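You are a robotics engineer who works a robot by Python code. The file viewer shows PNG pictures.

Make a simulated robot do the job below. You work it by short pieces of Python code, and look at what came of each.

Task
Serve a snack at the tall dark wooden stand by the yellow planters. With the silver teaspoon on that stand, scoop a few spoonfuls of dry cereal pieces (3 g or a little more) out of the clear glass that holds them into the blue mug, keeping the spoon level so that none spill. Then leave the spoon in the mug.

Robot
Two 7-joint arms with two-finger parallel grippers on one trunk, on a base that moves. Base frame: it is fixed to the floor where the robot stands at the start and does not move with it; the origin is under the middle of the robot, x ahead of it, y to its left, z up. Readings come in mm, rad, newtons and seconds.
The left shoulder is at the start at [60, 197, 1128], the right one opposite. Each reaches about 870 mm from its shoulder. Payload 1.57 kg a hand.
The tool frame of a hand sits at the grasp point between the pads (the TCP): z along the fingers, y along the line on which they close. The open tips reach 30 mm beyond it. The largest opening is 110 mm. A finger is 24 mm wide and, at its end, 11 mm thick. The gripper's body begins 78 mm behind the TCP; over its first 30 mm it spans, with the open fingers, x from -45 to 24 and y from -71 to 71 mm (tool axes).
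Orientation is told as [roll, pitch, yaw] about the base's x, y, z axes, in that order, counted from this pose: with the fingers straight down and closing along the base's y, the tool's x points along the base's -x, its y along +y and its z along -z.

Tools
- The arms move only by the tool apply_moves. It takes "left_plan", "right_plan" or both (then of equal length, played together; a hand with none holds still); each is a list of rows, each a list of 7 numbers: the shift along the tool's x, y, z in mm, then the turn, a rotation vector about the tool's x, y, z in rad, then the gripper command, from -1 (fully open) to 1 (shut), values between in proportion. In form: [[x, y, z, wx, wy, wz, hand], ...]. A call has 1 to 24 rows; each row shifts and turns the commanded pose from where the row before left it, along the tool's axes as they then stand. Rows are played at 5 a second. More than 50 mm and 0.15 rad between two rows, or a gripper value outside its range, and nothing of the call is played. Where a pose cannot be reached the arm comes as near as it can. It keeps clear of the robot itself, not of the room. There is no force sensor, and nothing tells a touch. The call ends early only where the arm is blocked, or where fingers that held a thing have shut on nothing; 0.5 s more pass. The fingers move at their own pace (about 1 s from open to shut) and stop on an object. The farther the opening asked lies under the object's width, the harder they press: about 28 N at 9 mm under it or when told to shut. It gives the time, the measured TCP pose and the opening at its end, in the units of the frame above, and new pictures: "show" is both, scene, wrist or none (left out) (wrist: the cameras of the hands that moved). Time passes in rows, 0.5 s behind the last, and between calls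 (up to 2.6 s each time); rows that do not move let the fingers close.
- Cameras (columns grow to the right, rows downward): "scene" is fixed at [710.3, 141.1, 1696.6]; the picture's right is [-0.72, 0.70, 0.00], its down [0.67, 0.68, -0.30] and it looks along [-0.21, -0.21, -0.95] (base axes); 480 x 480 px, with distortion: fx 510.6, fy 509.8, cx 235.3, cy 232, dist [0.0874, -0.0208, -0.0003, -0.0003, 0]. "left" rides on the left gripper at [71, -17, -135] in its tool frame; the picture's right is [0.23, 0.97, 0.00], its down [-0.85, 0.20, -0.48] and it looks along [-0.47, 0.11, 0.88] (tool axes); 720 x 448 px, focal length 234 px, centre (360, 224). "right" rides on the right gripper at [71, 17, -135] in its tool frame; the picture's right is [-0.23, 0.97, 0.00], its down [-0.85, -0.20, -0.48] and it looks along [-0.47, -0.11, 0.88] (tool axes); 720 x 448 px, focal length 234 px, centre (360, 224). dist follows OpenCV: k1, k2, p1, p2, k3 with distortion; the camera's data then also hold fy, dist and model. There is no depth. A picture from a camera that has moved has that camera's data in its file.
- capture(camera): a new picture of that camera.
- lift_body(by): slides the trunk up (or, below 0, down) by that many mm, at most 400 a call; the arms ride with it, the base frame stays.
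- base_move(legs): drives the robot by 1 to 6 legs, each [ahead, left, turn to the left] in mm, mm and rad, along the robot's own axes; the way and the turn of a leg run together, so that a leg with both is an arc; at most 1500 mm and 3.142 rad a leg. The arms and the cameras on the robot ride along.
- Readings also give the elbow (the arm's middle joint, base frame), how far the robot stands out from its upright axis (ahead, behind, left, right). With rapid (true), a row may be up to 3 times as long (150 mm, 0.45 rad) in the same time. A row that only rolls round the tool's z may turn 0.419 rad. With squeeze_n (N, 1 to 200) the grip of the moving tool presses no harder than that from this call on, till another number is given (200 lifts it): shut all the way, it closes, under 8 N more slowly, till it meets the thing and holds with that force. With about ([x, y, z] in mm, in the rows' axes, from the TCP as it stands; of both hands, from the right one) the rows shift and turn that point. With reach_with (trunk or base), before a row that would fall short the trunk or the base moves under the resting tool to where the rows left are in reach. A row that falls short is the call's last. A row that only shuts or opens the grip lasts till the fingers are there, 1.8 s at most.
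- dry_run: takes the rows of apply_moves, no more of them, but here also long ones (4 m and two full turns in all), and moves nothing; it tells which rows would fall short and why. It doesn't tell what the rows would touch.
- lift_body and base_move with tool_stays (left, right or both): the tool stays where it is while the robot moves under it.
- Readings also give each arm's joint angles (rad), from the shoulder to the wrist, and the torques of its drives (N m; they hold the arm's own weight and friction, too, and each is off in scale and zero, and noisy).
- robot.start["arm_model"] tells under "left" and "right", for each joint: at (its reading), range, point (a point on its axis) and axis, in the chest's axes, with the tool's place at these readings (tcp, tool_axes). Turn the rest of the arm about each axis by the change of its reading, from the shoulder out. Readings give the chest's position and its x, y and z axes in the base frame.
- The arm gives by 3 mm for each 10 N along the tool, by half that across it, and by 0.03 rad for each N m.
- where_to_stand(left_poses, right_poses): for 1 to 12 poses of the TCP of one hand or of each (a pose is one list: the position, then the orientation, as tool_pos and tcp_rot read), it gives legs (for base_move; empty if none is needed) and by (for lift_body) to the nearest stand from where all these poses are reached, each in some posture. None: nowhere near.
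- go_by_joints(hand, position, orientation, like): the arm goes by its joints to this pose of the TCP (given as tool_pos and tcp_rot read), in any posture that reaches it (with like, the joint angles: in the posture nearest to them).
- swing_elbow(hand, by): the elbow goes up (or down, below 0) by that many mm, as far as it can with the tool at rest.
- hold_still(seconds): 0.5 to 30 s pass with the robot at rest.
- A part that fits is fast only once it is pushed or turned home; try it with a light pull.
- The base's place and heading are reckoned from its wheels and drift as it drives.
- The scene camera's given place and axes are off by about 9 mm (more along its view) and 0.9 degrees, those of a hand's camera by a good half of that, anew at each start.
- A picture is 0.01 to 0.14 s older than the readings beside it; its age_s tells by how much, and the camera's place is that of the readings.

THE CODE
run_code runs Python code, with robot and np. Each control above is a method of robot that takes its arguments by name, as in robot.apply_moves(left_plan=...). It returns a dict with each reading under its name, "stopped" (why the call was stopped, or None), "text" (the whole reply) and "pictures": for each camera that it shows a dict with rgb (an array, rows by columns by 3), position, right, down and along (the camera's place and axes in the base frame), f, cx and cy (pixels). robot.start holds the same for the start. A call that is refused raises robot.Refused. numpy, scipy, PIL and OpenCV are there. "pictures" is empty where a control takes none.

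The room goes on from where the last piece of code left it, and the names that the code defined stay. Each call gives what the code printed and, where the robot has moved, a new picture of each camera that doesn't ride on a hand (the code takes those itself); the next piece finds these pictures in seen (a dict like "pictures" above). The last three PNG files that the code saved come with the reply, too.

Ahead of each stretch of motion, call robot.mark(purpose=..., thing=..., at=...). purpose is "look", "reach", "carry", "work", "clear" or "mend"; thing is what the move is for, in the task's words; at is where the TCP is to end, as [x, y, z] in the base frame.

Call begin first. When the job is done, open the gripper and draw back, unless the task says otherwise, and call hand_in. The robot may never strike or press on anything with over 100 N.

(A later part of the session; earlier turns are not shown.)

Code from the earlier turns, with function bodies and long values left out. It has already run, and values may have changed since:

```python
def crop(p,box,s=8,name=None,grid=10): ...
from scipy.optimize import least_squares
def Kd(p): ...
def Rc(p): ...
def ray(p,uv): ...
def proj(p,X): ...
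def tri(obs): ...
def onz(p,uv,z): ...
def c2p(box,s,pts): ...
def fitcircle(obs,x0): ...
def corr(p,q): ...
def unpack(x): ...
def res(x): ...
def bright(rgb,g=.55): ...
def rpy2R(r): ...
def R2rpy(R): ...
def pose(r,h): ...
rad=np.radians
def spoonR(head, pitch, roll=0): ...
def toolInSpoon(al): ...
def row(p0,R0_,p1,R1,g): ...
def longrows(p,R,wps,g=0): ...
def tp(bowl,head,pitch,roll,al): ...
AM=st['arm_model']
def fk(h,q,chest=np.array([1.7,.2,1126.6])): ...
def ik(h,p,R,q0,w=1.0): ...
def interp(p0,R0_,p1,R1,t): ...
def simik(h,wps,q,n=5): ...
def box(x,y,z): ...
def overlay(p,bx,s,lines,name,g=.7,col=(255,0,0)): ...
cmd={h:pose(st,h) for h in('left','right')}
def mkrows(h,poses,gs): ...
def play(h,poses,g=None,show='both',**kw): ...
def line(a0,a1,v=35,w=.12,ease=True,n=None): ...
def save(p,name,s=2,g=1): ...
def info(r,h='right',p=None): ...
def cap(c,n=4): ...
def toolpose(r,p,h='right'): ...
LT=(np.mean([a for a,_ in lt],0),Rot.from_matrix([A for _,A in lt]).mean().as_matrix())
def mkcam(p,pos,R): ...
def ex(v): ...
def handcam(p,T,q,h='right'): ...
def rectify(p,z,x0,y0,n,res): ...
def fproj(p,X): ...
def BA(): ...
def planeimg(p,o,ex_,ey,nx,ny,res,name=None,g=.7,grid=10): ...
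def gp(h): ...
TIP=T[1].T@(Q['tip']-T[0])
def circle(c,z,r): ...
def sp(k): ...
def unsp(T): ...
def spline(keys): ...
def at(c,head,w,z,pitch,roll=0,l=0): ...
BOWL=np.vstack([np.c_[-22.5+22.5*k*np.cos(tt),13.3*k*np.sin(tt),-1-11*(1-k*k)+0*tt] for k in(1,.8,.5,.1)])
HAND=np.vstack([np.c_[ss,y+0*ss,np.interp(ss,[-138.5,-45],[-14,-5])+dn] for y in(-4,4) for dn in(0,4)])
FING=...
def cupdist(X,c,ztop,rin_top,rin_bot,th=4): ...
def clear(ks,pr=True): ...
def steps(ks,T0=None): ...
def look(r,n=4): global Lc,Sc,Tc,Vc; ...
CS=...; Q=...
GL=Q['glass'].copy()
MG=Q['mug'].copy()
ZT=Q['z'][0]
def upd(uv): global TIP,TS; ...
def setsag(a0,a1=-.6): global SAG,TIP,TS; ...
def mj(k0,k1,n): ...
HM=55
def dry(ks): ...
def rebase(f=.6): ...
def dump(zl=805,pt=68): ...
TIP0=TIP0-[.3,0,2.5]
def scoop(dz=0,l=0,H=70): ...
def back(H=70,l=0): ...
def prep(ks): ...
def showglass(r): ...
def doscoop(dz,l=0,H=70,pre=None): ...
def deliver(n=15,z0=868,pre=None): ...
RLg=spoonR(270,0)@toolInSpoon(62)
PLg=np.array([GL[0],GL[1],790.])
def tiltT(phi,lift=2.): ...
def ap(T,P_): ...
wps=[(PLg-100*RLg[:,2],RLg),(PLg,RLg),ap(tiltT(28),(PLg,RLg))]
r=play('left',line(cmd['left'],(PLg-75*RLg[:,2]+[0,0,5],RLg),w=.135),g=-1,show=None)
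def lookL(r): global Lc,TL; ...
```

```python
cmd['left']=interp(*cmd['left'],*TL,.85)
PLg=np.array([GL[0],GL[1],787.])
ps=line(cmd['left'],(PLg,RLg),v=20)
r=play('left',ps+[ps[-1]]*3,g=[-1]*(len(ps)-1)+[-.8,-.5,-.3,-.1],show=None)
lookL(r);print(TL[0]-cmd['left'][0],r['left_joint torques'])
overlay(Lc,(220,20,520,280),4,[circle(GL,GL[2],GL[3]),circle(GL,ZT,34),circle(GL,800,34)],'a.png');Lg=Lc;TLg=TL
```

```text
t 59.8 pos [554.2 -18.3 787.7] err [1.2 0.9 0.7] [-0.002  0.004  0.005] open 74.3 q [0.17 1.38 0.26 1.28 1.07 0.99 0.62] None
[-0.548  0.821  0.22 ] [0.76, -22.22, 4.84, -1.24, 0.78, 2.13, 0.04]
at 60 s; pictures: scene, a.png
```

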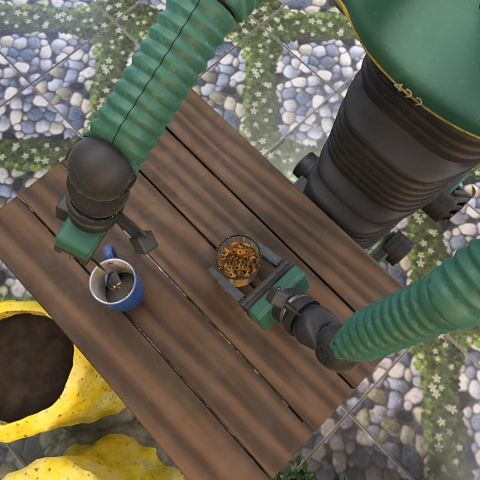

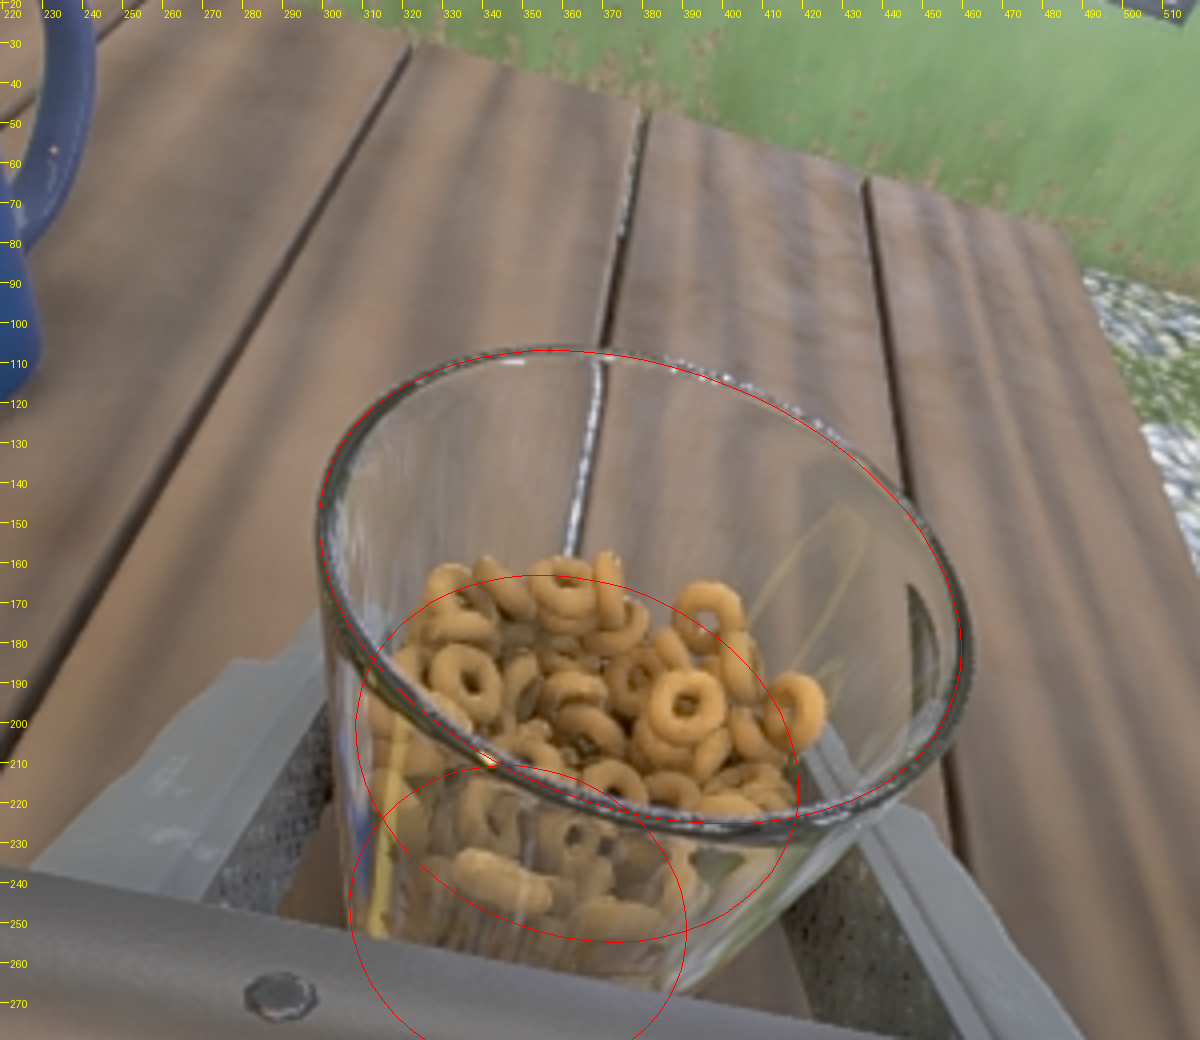

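```python
PHI=28.;G_L=cmd['left']
t=np.arange(1,10)/9;s=t*t*(3-2*t)
ps=[ap(tiltT(PHI*a,3*min(1,(i+1)/2)),G_L) for i,a in enumerate(s)]
robot.mark(purpose='work',thing='tilt the clear glass for scooping',at=[float(v) for v in ps[-1][0]])
r=play('left',ps,show=None)
lookL(r);print(TL[0]-cmd['left'][0],r['left_joint torques'])
GT=tiltT(PHI,3)
def gw(X): return GT[0]+np.asarray(X)@GT[1].T
overlay(Lc,(220,20,520,280),4,[gw(circle(GL,GL[2],GL[3]))],'a.png')
Sc=dict(CS['S']);Sc['rgb']=cap('scene')['rgb'];overlay(Sc,(170,190,290,300),7,[gw(circle(GL,GL[2],GL[3]))],'b.png')
v=cap('right');Vc=handcam(v,toolpose(r,v),Q['H']);overlay(Vc,(0,0,400,250),3,[gw(circle(GL,GL[2],GL[3])),gw(circle(GL,ZT,34))],'c.png')
```

```text
t 62.1 pos [554.  -45.  799.3] err [ 1.  -1.6 -1.6] [-0.001  0.005  0.005] open 74.4 q [-0.19  1.1   0.04  1.42  0.92  0.71  1.04] None
[ 0.836 -1.418 -0.856] [1.06, -24.49, 1.95, -2.5, 0.85, 0.93, 0.04]
at 62 s; pictures: scene, a.png, b.png, c.png
```

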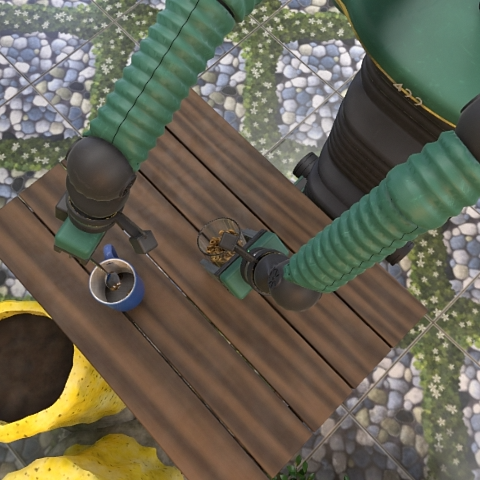

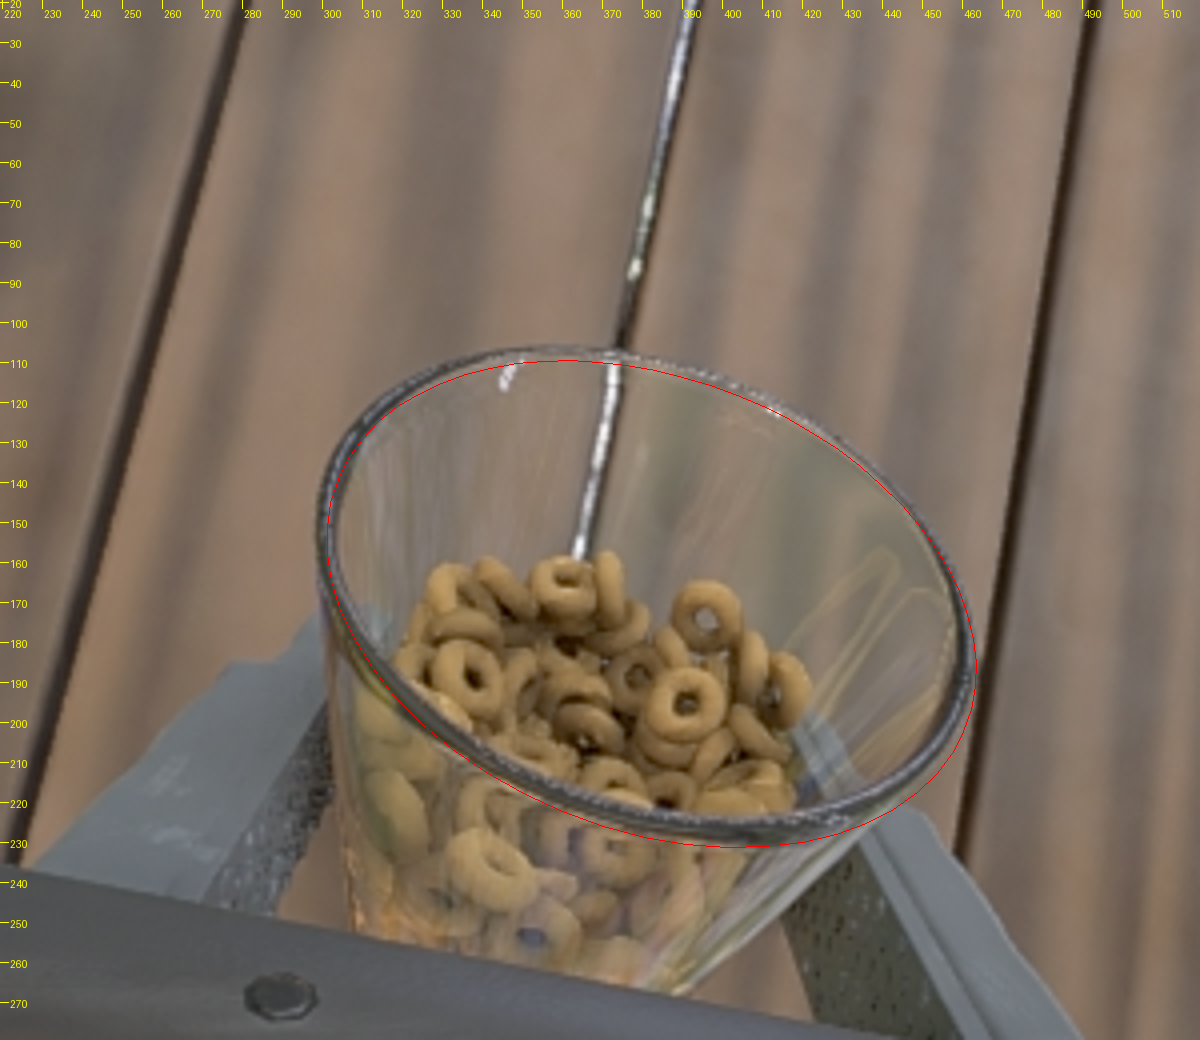

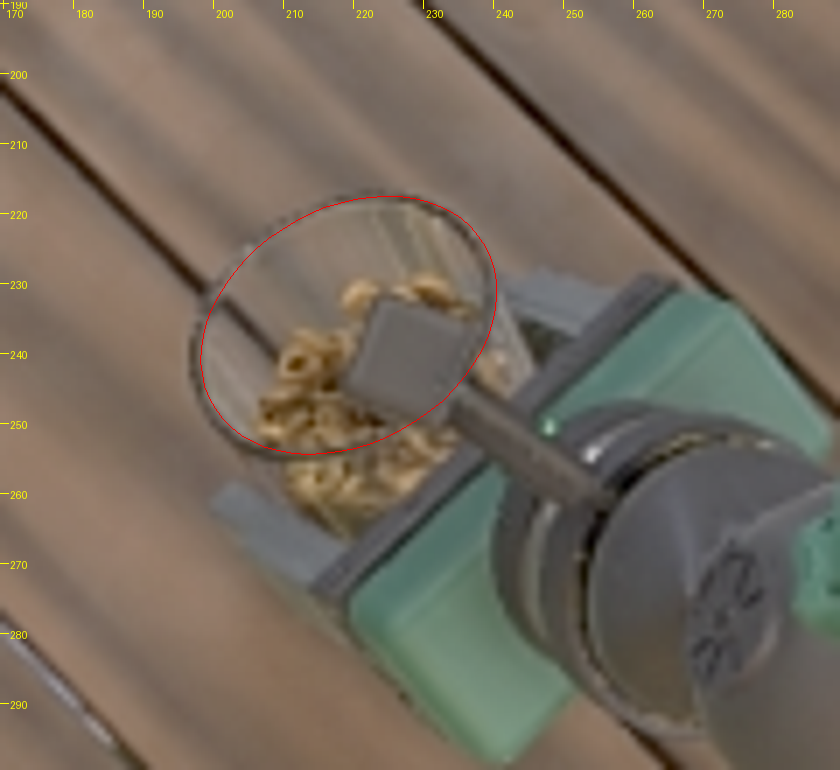

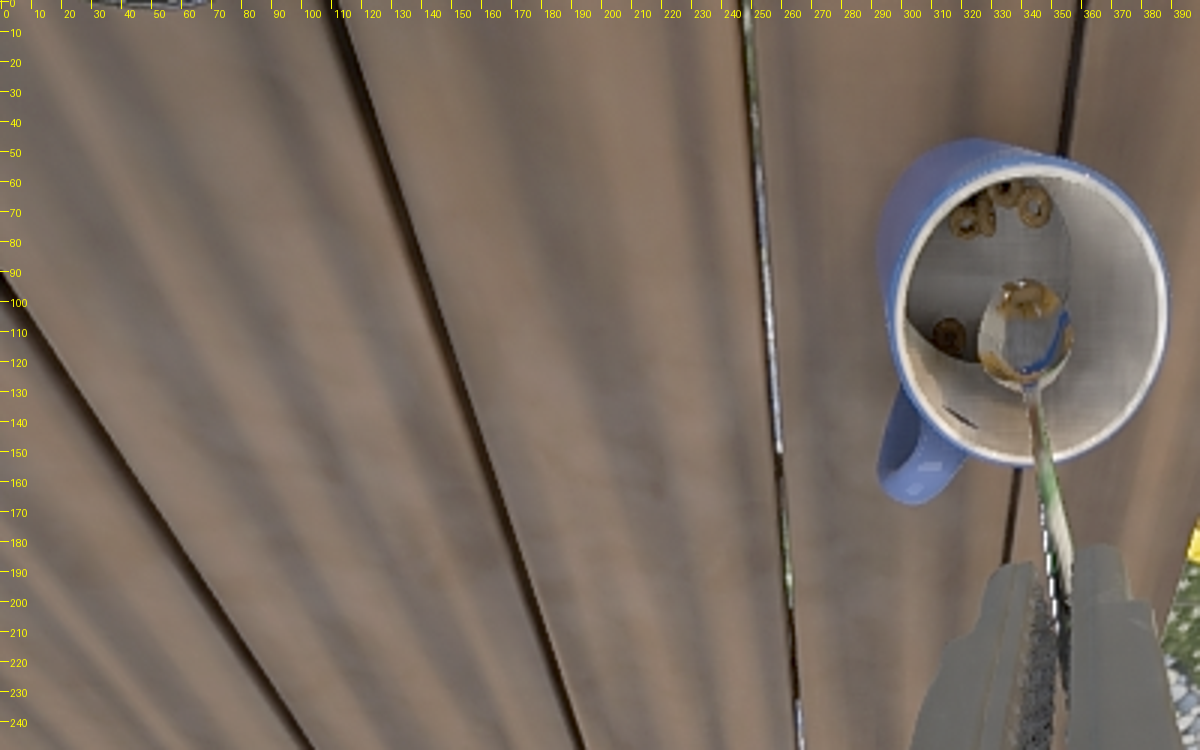

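```python
GT=(GT[0]+[1.3,-1.2,-.8],GT[1])
LH=TL[0]+np.array([[x,y,z] for x in(-24,0,24) for y in np.linspace(-55,55,12) for z in(-78,-100,-130)]+[[x,y,z] for x in(45,65,85) for y in(-37,-17,3) for z in(-125,-145,-165)]+[[x,y,z] for x in(-12,12) for y in(-52,-37,37,52) for z in np.arange(-78,31,6)],float)@TL[1].T
def clear(ks,pr=True):
    out=[]
    for k in ks:
        Rs=spoonR(*k[3:6]);p,Rt=sp(k);parts=[k[:3]+BOWL@Rs.T,k[:3]+HAND@Rs.T,p+np.r_[FING,[[x,y,z] for x in(45,90) for y in(-3,37) for z in(-120,-165)]]@Rt.T]
        out.append([min(cupdist((X-GT[0])@GT[1],GL,838.5,36.3,31),cupdist(X,MG,843,35,33)) for X in parts]+[np.linalg.norm(np.vstack(parts)[:,None]-LH,axis=2).min()])
    out=np.array(out)
    if pr:
        for k,o in zip(ks,out): print(np.round(k,1),o.round(1))
    return out
def ag(w,z,th,l=0): return list(gw([GL[0]-l,GL[1]+w,z]))+[90,th-PHI,0]
def entry(dz=0,l=0): return [(3,ag(-8,812,62,l)),(4,ag(3,794+dz*.5,60-dz*.2,l)),(4,ag(15,781+dz,57.5-dz*.4,l*.8))]
def lift(dz=0,l=0): return [(2,ag(20,781+dz,55-dz*.45,l*.6)),(3,ag(21,791+dz*.6,49.5-dz*.3,l*.4)),(3,ag(23,802,42.5)),(3,ag(26,815,33)),(3,ag(28,830,25)),(5,ag(30,854,23))]
def back(l=0): return [(3,at(MG,86,14,860,55,-22,3)),(2,[715,-108,876,87,47,-14]),(4,[595,-95,872,89,36,-3]),(3,ag(-10,856,60,l))]
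ks=spline([(0,unsp(cmd['right']))]+back()+entry()+lift());clear(ks)
if prep(ks):
    robot.mark(purpose='work',thing='scoop dry cereal pieces out of the clear glass',at=[float(v) for v in sp(ks[-1])[0]])
    r=play('right',[sp(k) for k in ks[:23]],g=1,show=None)
def look(r,n=4):
    global Vc,Sc,Tc
    v=cap('right',n);Tc=toolpose(r,v);Vc=handcam(v,Tc,Q['H']);lookL(r)
    Sc=dict(CS['S']);Sc['rgb']=cap('scene',n)['rgb']
    k=unsp(Tc);print('spoon',k.round(1),'cmd',unsp(cmd['right']).round(1),'trunk',r['trunk travel left (down, up)'],'tq',r['right_joint torques'],r['left_tool_pos'])
    rim=k[:3]+np.r_[BOWL[:24],BOWL[:1]]@spoonR(*k[3:]).T
    return [rim,gw(circle(GL,GL[2],GL[3])),circle(MG,MG[2],MG[3])]
def showglass(r):
    ls=look(r);overlay(Vc,(270,40,420,190),6,ls,'a.png');overlay(Lc,(260,40,500,290),4,ls,'b.png')
showglass(r)
```

```text
[ 734.6 -124.4  829.    85.9   61.5  -28.3] [ 21.   28.5  80.2 112.3]
[ 733.8 -122.4  846.8   85.9   58.4  -25.3] [ 23.7  42.5  95.6 133.3]
[ 732.5 -119.7  860.    86.    55.   -22. ] [ 27.1  53.3 106.1 149. ]
[ 726.6 -114.2  870.7   86.4   51.   -18. ] [ 30.4  61.3 113.3 144.8]
[ 715. -108.  876.   87.   47.  -14.] [ 32.4  62.6 115.5 134.3]
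[ 692.5 -104.1  875.7   87.5   43.7  -10.7] [ 33.4  60.3 114.4 115.3]
[ 657.8 -100.9  874.9   88.1   40.7   -7.6] [ 48.7  67.4 115.5  91.5]
[621.7 -98.  873.6  88.6  38.1  -4.9] [ 46.1  83.7 125.4  75.3]
[595. -95. 872.  89.  36.  -3.] [ 35.3  74.5 135.7  70.3]
[576.3 -92.2 868.8  89.4  34.2  -1.6] [ 32.9  68.9 130.2  67.6]
[560.7 -89.4 863.3  89.8  32.6  -0.5] [ 32.3  62.1 123.4  67. ]
[554.3 -85.8 856.4  90.   32.    0. ] [ 25.9  54.  115.2  63.8]
[554.3 -79.3 844.3  90.   32.5   0. ] [ 15.6  40.5 101.9  53.7]
[554.3 -70.8 828.7  90.   33.5   0. ] [ 4.8 23.1 84.8 41.6]
[554.3 -63.4 818.5  90.   34.    0. ] [ 4.2 11.2 72.5 34.1]
[554.3 -58.1 814.6  90.   33.8   0. ] [ 6.6  7.1 66.1 30.7]
[554.3 -53.6 811.8  90.   33.3   0. ] [ 8.8  6.3 60.9 28.5]
[554.3 -49.4 809.6  90.   32.6   0. ] [11.   5.7 56.4 26.6]
[554.3 -45.2 807.7  90.   32.    0. ] [13.3  5.5 52.1 25.5]
[554.3 -40.7 805.7  90.   31.5   0. ] [15.9  5.  47.7 24.2]
[554.3 -36.1 803.9  90.   30.9   0. ] [18.6  4.6 43.4 23.8]
[554.3 -31.9 802.4  90.   30.3   0. ] [20.8  4.4 39.5 23.4]
[554.3 -28.5 801.9  90.   29.5   0. ] [18.9  4.3 36.8 23.5]
[554.3 -25.6 802.6  90.   28.4   0. ] [15.9  4.6 35.1 23.8]
[554.3 -24.1 804.2  90.   27.    0. ] [13.9  4.9 34.5 23.7]
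[554.3 -24.8 806.6  90.   25.4   0. ] [13.5  4.4 35.3 23.5]
[554.3 -26.4 810.   90.   23.5   0. ] [13.5  4.6 37.1 23.4]
[554.3 -27.9 813.5  90.   21.5   0. ] [13.4  5.  38.8 23.8]
[554.3 -29.1 816.9  90.   19.4   0. ] [13.   5.  40.2 23.8]
[554.3 -30.2 820.4  90.   17.1   0. ] [12.5  5.5 41.5 24. ]
[554.3 -31.3 824.2  90.   14.5   0. ] [11.9  5.7 42.7 24.7]
[554.3 -32.4 828.2  90.   11.5   0. ] [11.1  6.2 43.7 25.4]
[554.3 -33.5 832.6  90.    8.2   0. ] [10.3  6.4 44.4 26.1]
[554.3 -34.8 837.1  90.    5.    0. ] [ 9.5  7.2 45.5 27. ]
[554.3 -36.3 841.7  90.    1.8   0. ] [ 8.9  8.3 46.6 28.6]
[554.3 -38.2 846.5  90.   -1.2   0. ] [ 8.5  9.8 48.1 30.5]
[554.3 -40.  851.2  90.   -3.    0. ] [ 8.2 12.7 50.5 32.5]
[554.3 -41.9 855.8  90.   -3.7   0. ] [ 7.9 16.8 53.8 31.6]
[554.3 -43.7 860.3  90.   -4.2   0. ] [ 7.7 20.9 57.3 29.8]
[554.3 -45.6 864.7  90.   -4.7   0. ] [ 8.9 25.1 60.8 28.8]
[554.3 -47.6 869.1  90.   -4.9   0. ] [12.1 29.5 64.5 28.7]
[554.3 -49.5 873.4  90.   -5.    0. ] [16.  34.  68.4 29.4]
42 [ 4.2  4.3 34.5 23.4] [14 22 24 21] (np.float64(35.17393070839866), np.float64(0.09595529859987802)) every row is in reach
t 67.7 pos [ 552.5 -141.6  883.1] err [-1.5 -1.   0.1] [ 0.001 -0.003  0.001] open 7.9 q [0.38 0.89 0.44 1.56 0.09 0.79 1.41] None
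spoon [552.3 -28.5 801.5  90.   29.4  -0.2] cmd [554.3 -28.5 801.9  90.   29.5   0. ] trunk [-623.0, 367.0] tq [-0.43, -15.37, 2.95, -4.86, 0.46, 0.08, -0.01] [553.4, -44.6, 801.4]
at 69 s; pictures: scene, a.png, b.png
```

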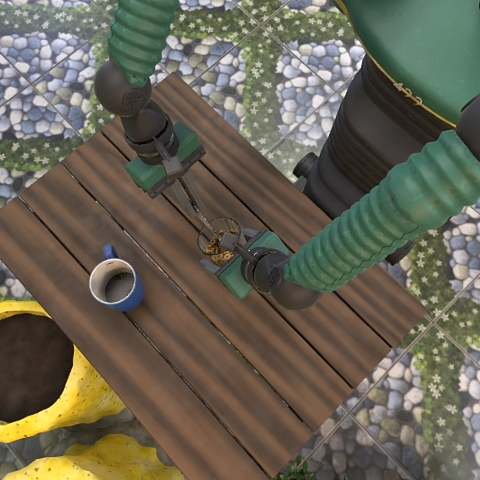

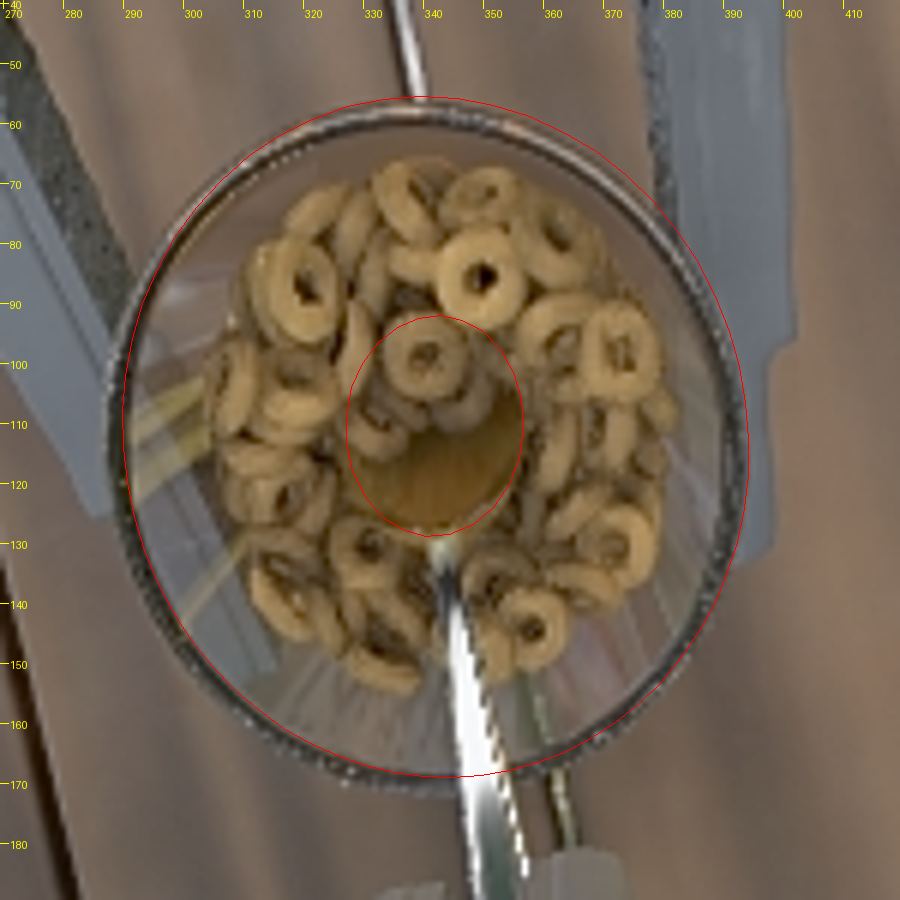

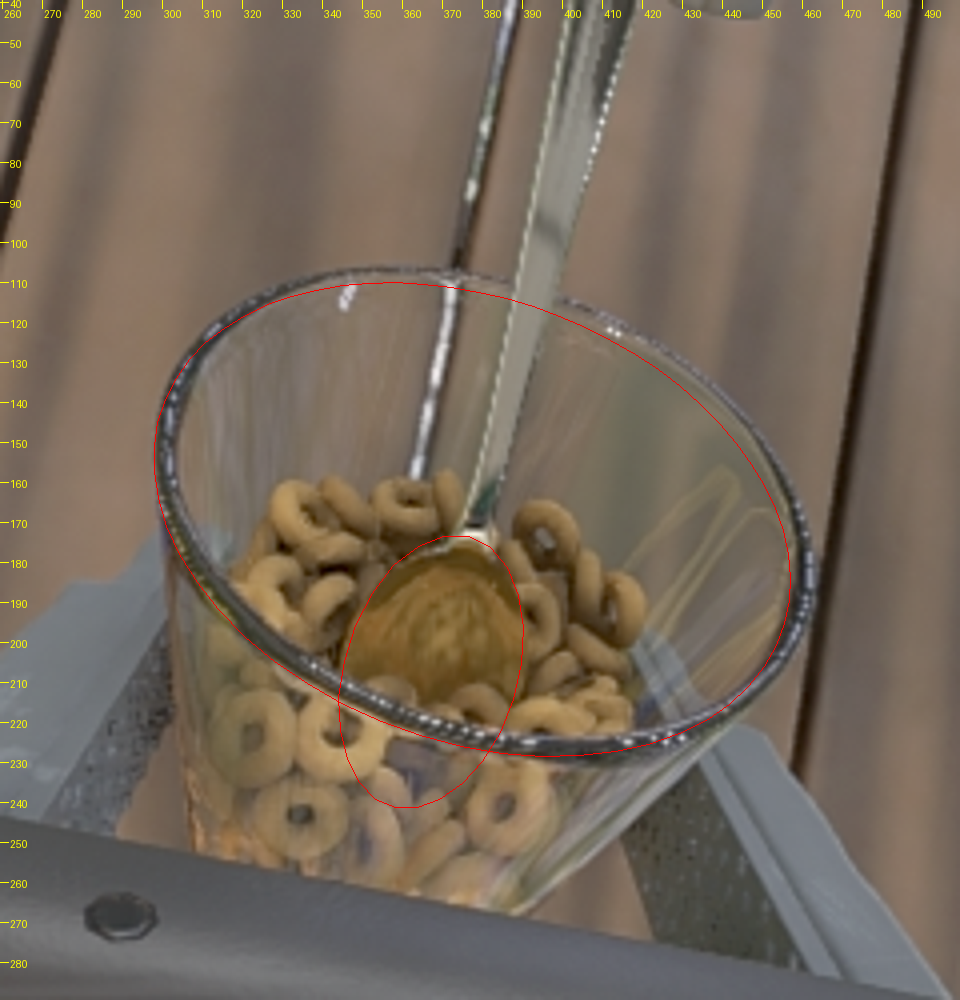

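```python
rebase(.4)
ks=spline([(0,unsp(cmd['right'])),(3,ag(18,773,59.5))]+lift(-7));print(prep(ks))
r=play('right',[sp(k) for k in ks],g=1,show=None);showglass(r)
```

```text
22 [ 7.7  4.2 30.4 23.4] [18  0  3  7] (np.float64(5.477578597927026), np.float64(0.056585625809082975)) every row is in reach
True
t 76.8 pos [ 554.5 -186.2  877.3] err [0.5 1.7 0.6] [-0.007 -0.001 -0.001] open 7.9 q [0.77 1.29 0.69 1.27 0.27 1.14 1.01] None
spoon [554.6 -47.3 872.7  89.9  -4.6  -0.1] cmd [554.3 -49.5 873.4  90.   -5.    0. ] trunk [-623.0, 367.0] tq [-0.14, -16.66, 5.2, -3.56, 0.9, 0.72, -0.03] [553.4, -44.8, 801.4]
at 77 s; pictures: scene, a.png, b.png
```

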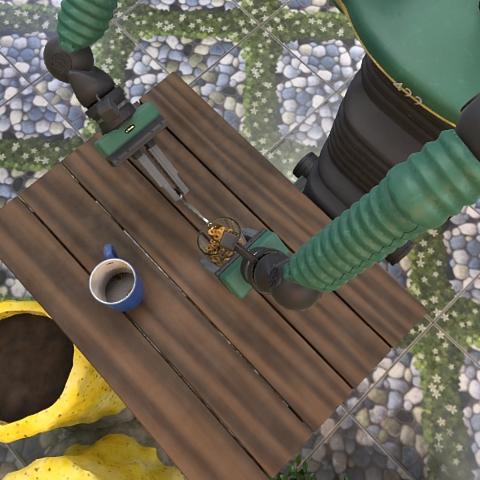

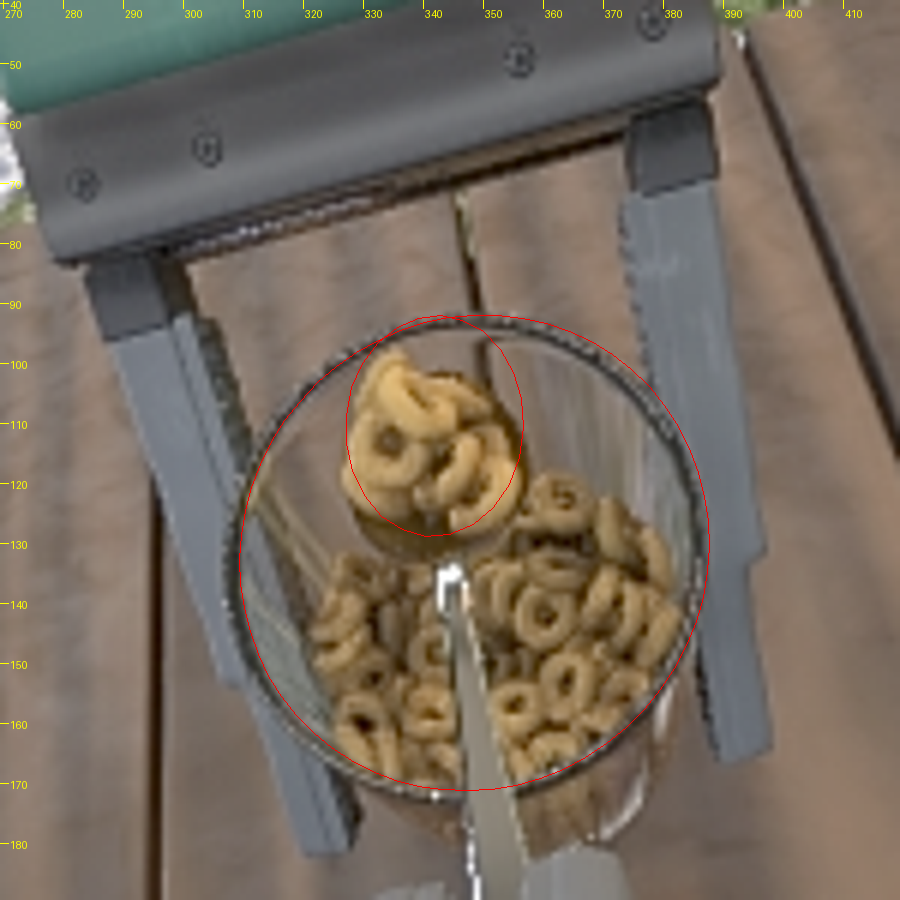

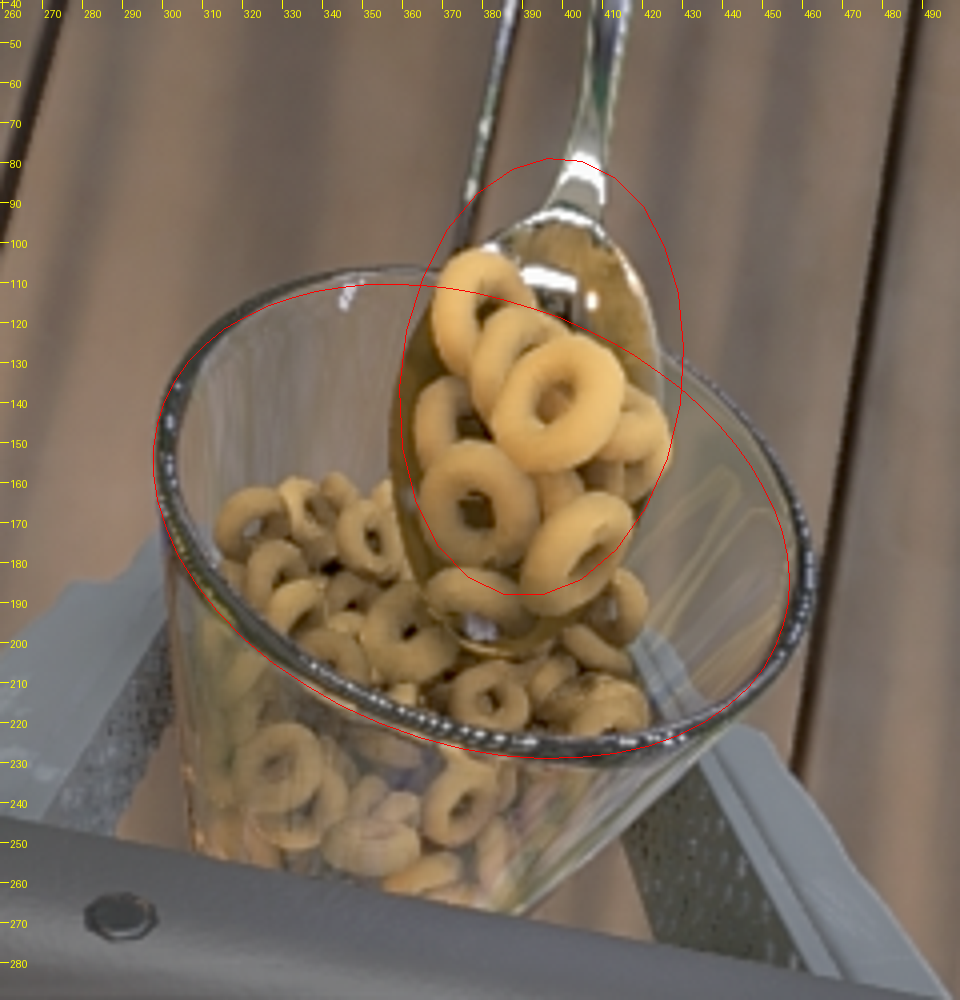

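```python
pts={}
for n,a,b in[('tip',(340,101.5),(386,203.5)),('neck',(344.5,134),(405.5,83)),('rear',(343.5,132.3),(401.5,91.5)),('right',(357.3,117),(356.5,145)),('left',(328,122),(425,140))]:
    X,e=tri([(Vc,a),(Lc,b)]);pts[n]=X;print(n,X,e,Tc[1].T@(X-Tc[0]))
for a in(20,21,22,23,24):print(a,setsag(a,-.2),TIP)
```

```text
tip [552.036 -44.181 861.231] [0.7, 0.7] [ 63.155  -1.899 127.562]
neck [553.474 -93.986 864.264] [0.0, 0.0] [38.8   -0.56  84.009]
rear [553.465 -90.687 863.362] [0.8, 0.8] [39.822 -0.564 87.273]
right [566.945 -66.738 856.821] [0.6, 0.6] [ 47.217  12.953 110.95 ]
left [540.406 -72.894 863.575] [0.6, 0.6] [ 49.65  -13.585 102.14 ]
20 (array([340.3,  96.2, 343.6, 131. ]), array([41.4, -0.6, 83.2])) [ 67.22    0.68  121.708]
21 (array([340.9,  98.3, 344. , 132.1]), array([40.3, -0.6, 84. ])) [ 65.495   0.68  122.971]
22 (array([341.4, 100.3, 344.4, 133.3]), array([39.3, -0.6, 84.8])) [ 63.748   0.679 124.204]
23 (array([342. , 102.3, 344.7, 134.5]), array([38.2, -0.6, 85.6])) [ 61.98    0.678 125.406]
24 (array([342.6, 104.3, 345.1, 135.6]), array([37.1, -0.6, 86.3])) [ 60.191   0.677 126.577]
at 77 s; pictures: none, as the robot has not moved
```

```python
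TIP0=TIP0+[1.2,-.8,2.3];print(setsag(22.5,-.2),TIP);rebase(.5)
L8=Lc
r=deliver(n=19,z0=875)
```

```text
(array([341.1, 101.1, 344.5, 133.9]), array([38.7, -0.6, 85.2])) [ 63.097  -0.115 127.395]
37 [ 8.7  6.7 59.8 25. ] [ 0 28 28  3] (np.float64(11.2953705323449), np.float64(0.1392496439087836)) every row is in reach
t 81.8 pos [ 664.4 -239.2  869.9] err [ 2.3 -0.9  0. ] [ 0.006 -0.001 -0.003] open 7.9 q [0.87 1.39 0.78 1.25 0.52 0.71 1.1 ] None
t 85.1 pos [ 725.7 -175.   941.7] err [ 1.3 -1.8  0.8] [ 0.002  0.002 -0.002] open 7.9 q [-0.02  1.09  0.13  0.8  -0.23  0.99  1.32] None
spoon [ 736.7 -124.6  807.7   86.    63.9  -30.8] cmd [ 735.2 -123.9  808.    86.    64.   -31. ] trunk [-623.0, 367.0] tq [0.44, -19.11, 0.6, -7.03, -0.05, -0.28, -0.06] [553.4, -44.3, 801.4]
at 85 s; pictures: scene, a.png, b.png
```

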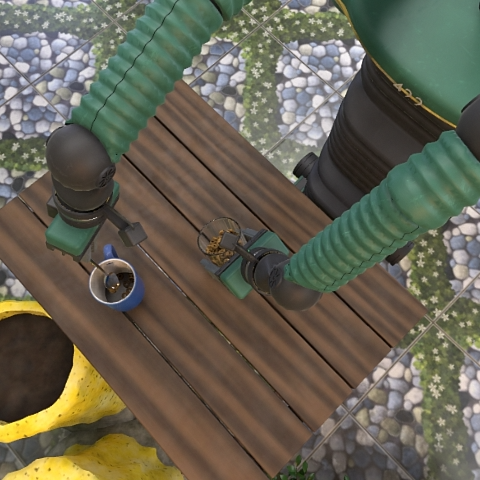

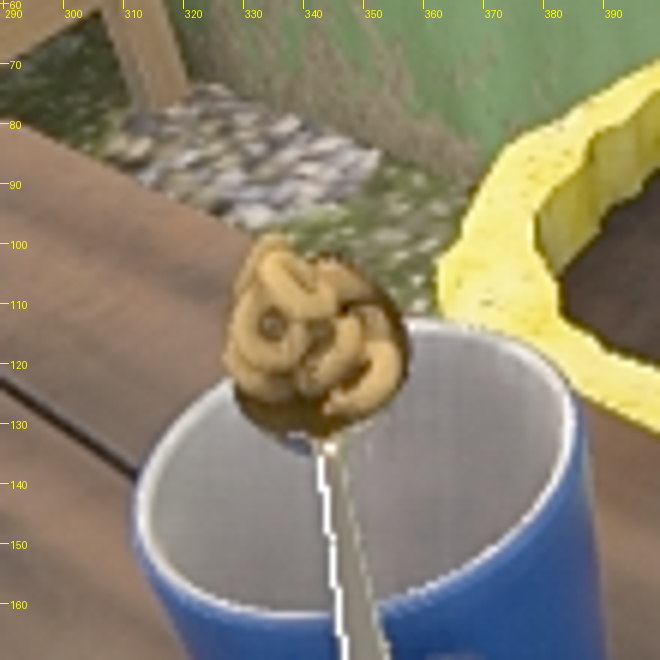

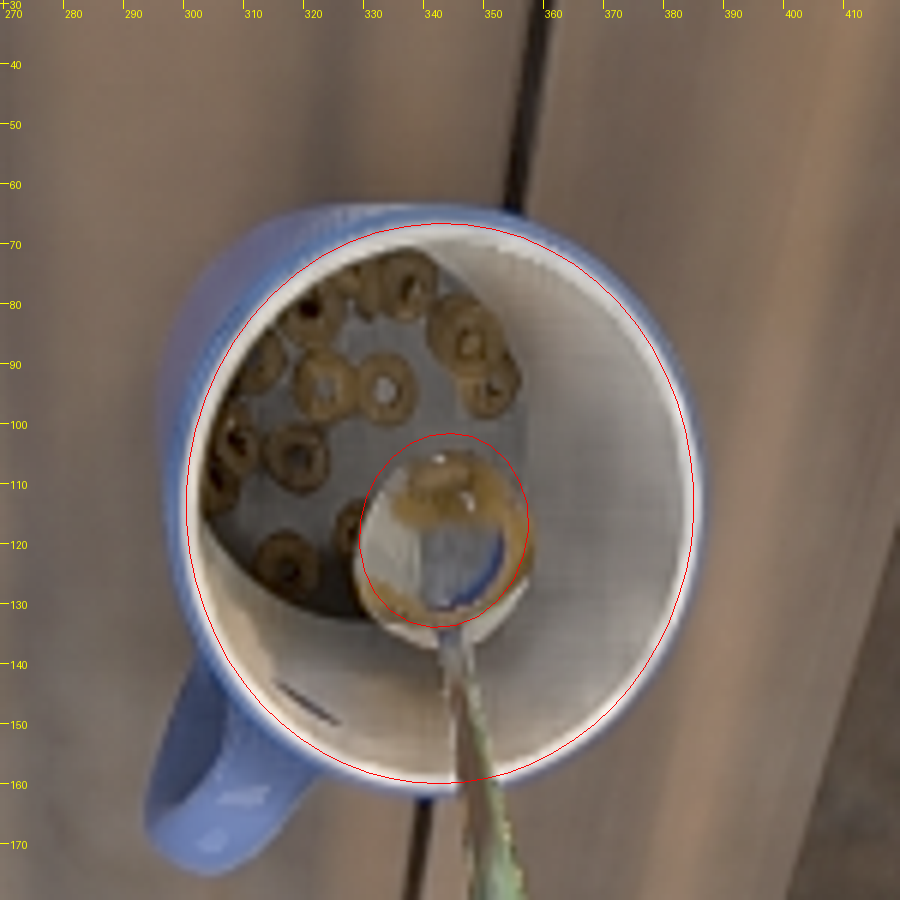

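```python
rebase();print(setsag(24,-.2))
def entry(dz=0,l=0): return [(3,ag(-8,812,63,l)),(4,ag(3,794+dz*.5,60.5-dz*.25,l)),(5,ag(17,781+dz,56.5-dz*.4,l*.8))]
def doscoop(dz,l=0):
    a=spline([(0,unsp(cmd['right']))]+back(l)+entry(dz,l));b=spline([(0,a[-1])]+lift(dz+1,l))
    if not prep(np.vstack([a,b])): clear(np.vstack([a,b]));return
    robot.mark(purpose='work',thing='scoop dry cereal pieces out of the clear glass',at=[float(v) for v in sp(b[-1])[0]])
    r=play('right',[sp(k) for k in a],g=1,show='wrist');crop(bright(r['pictures']['right']['rgb'],.7),(270,40,420,190),5,'c.png')
    if r['stopped'] or np.linalg.norm(cmd['right'][0]-sp(a[-1])[0])>1: return r
    r=play('right',[sp(k) for k in b],g=1,show=None);showglass(r);return r
r=doscoop(-10)
```

```text
(array([341.9, 104.2, 345.1, 135.6]), array([37.1, -0.6, 86.3]))
43 [ 4.7  4.2 33.4 23.4] [14 23 24 28] (np.float64(35.206152009119414), np.float64(0.09643876878911462)) every row is in reach
t 90.5 pos [ 553.8 -135.4  883.4] err [-1.  -1.7  0.7] [-0.002  0.005 -0.   ] open 7.9 q [0.35 0.89 0.37 1.54 0.24 0.81 1.3 ] None
t 94.9 pos [ 554.2 -194.3  875.3] err [-0.6 -2.2 -0.5] [-0.     0.004  0.001] open 7.9 q [0.74 1.34 0.6  1.18 0.41 1.27 0.92] None
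spoon [553.1 -51.2 873.6  90.   -5.    0.2] cmd [554.3 -49.5 873.4  90.   -5.    0. ] trunk [-623.0, 367.0] tq [-0.58, -17.04, 4.86, -3.73, 1.09, 0.88, 0.0] [553.4, -44.8, 801.4]
at 95 s; pictures: scene, c.png, a.png, b.png
```

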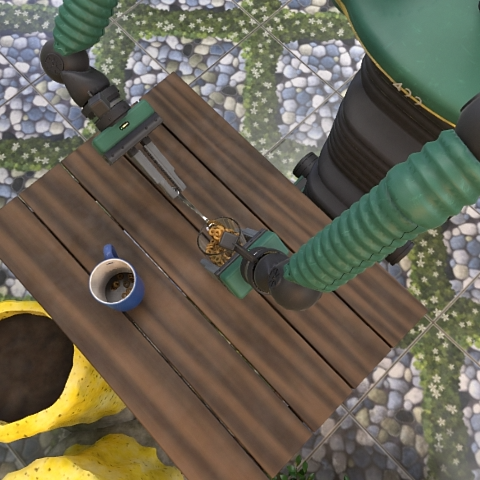

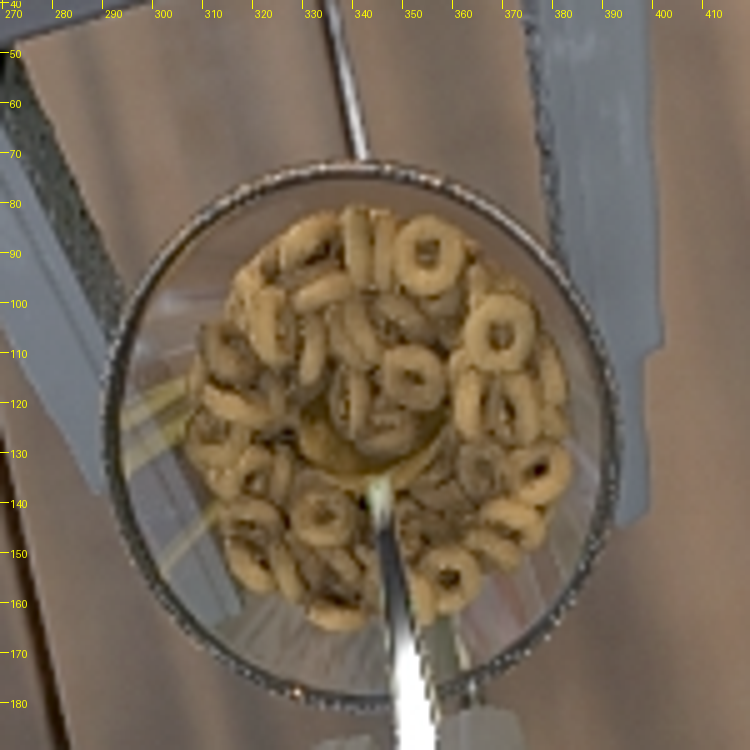

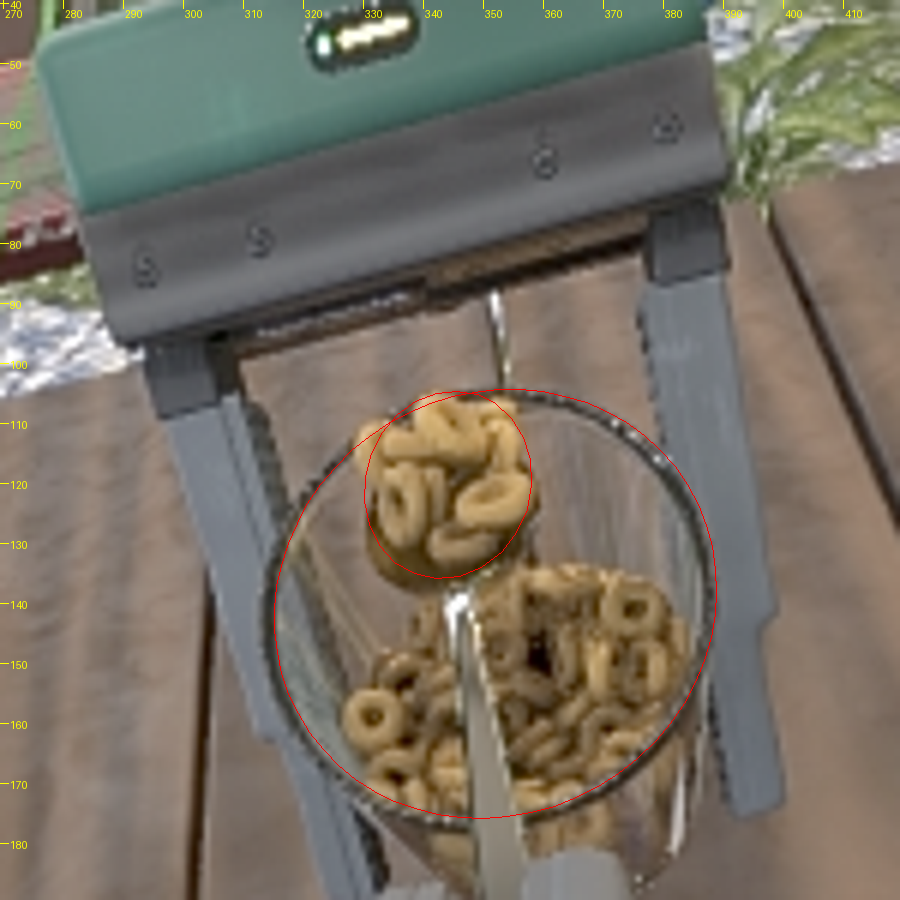

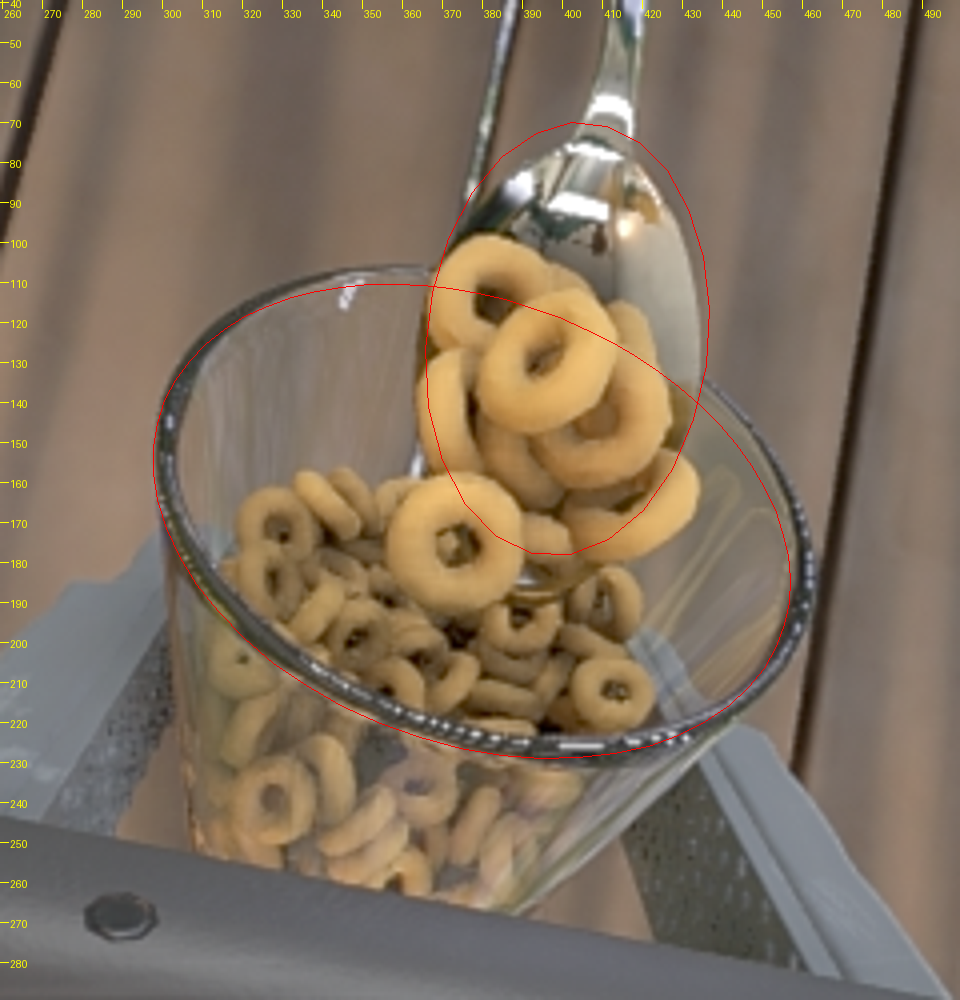

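```python
def sagfrom(tipL,neckL=None):
    def f(a):
        setsag(a[0],-.2);return fproj(Lc,Tc[0]+Tc[1]@TIP)[0]-tipL
    return least_squares(f,[SAG]).x[0]
print(sagfrom(np.array([392,189.5])));print(setsag(26.3,-.2));rebase(.5)
k0=unsp(cmd['right']);k1=k0.copy();k1[1]=-50;k1[2]=877;k1[4]=-9;k1[5]=-1;print(k0)
robot.mark(purpose='carry',thing='spoonful of dry cereal pieces to the blue mug',at=[float(v) for v in sp(at(MG,HM,15,872,-9))[0]])
r=play('right',[sp(k) for k in mj(k0,k1,5)],g=1,show=None);showglass(r)
```

```text
28.157391966871486
(array([343.2, 108.8, 345.9, 138.4]), array([34.6, -0.6, 88. ]))
[553.667 -49.921 868.521  90.008  -2.721   0.104]
t 96.5 pos [ 555.6 -192.8  867.5] err [ 1.6  0.1 -1.1] [-0.001 -0.004  0.004] open 7.9 q [0.75 1.44 0.63 1.09 0.43 1.34 0.86] None
spoon [553.1 -50.  874.9  90.3  -8.9  -1.2] cmd [553.7 -50.  877.   90.   -9.   -1. ] trunk [-623.0, 367.0] tq [0.43, -17.51, 4.93, -3.04, 1.09, 0.78, -0.1] [553.5, -44.8, 801.4]
at 97 s; pictures: scene, a.png, b.png
```

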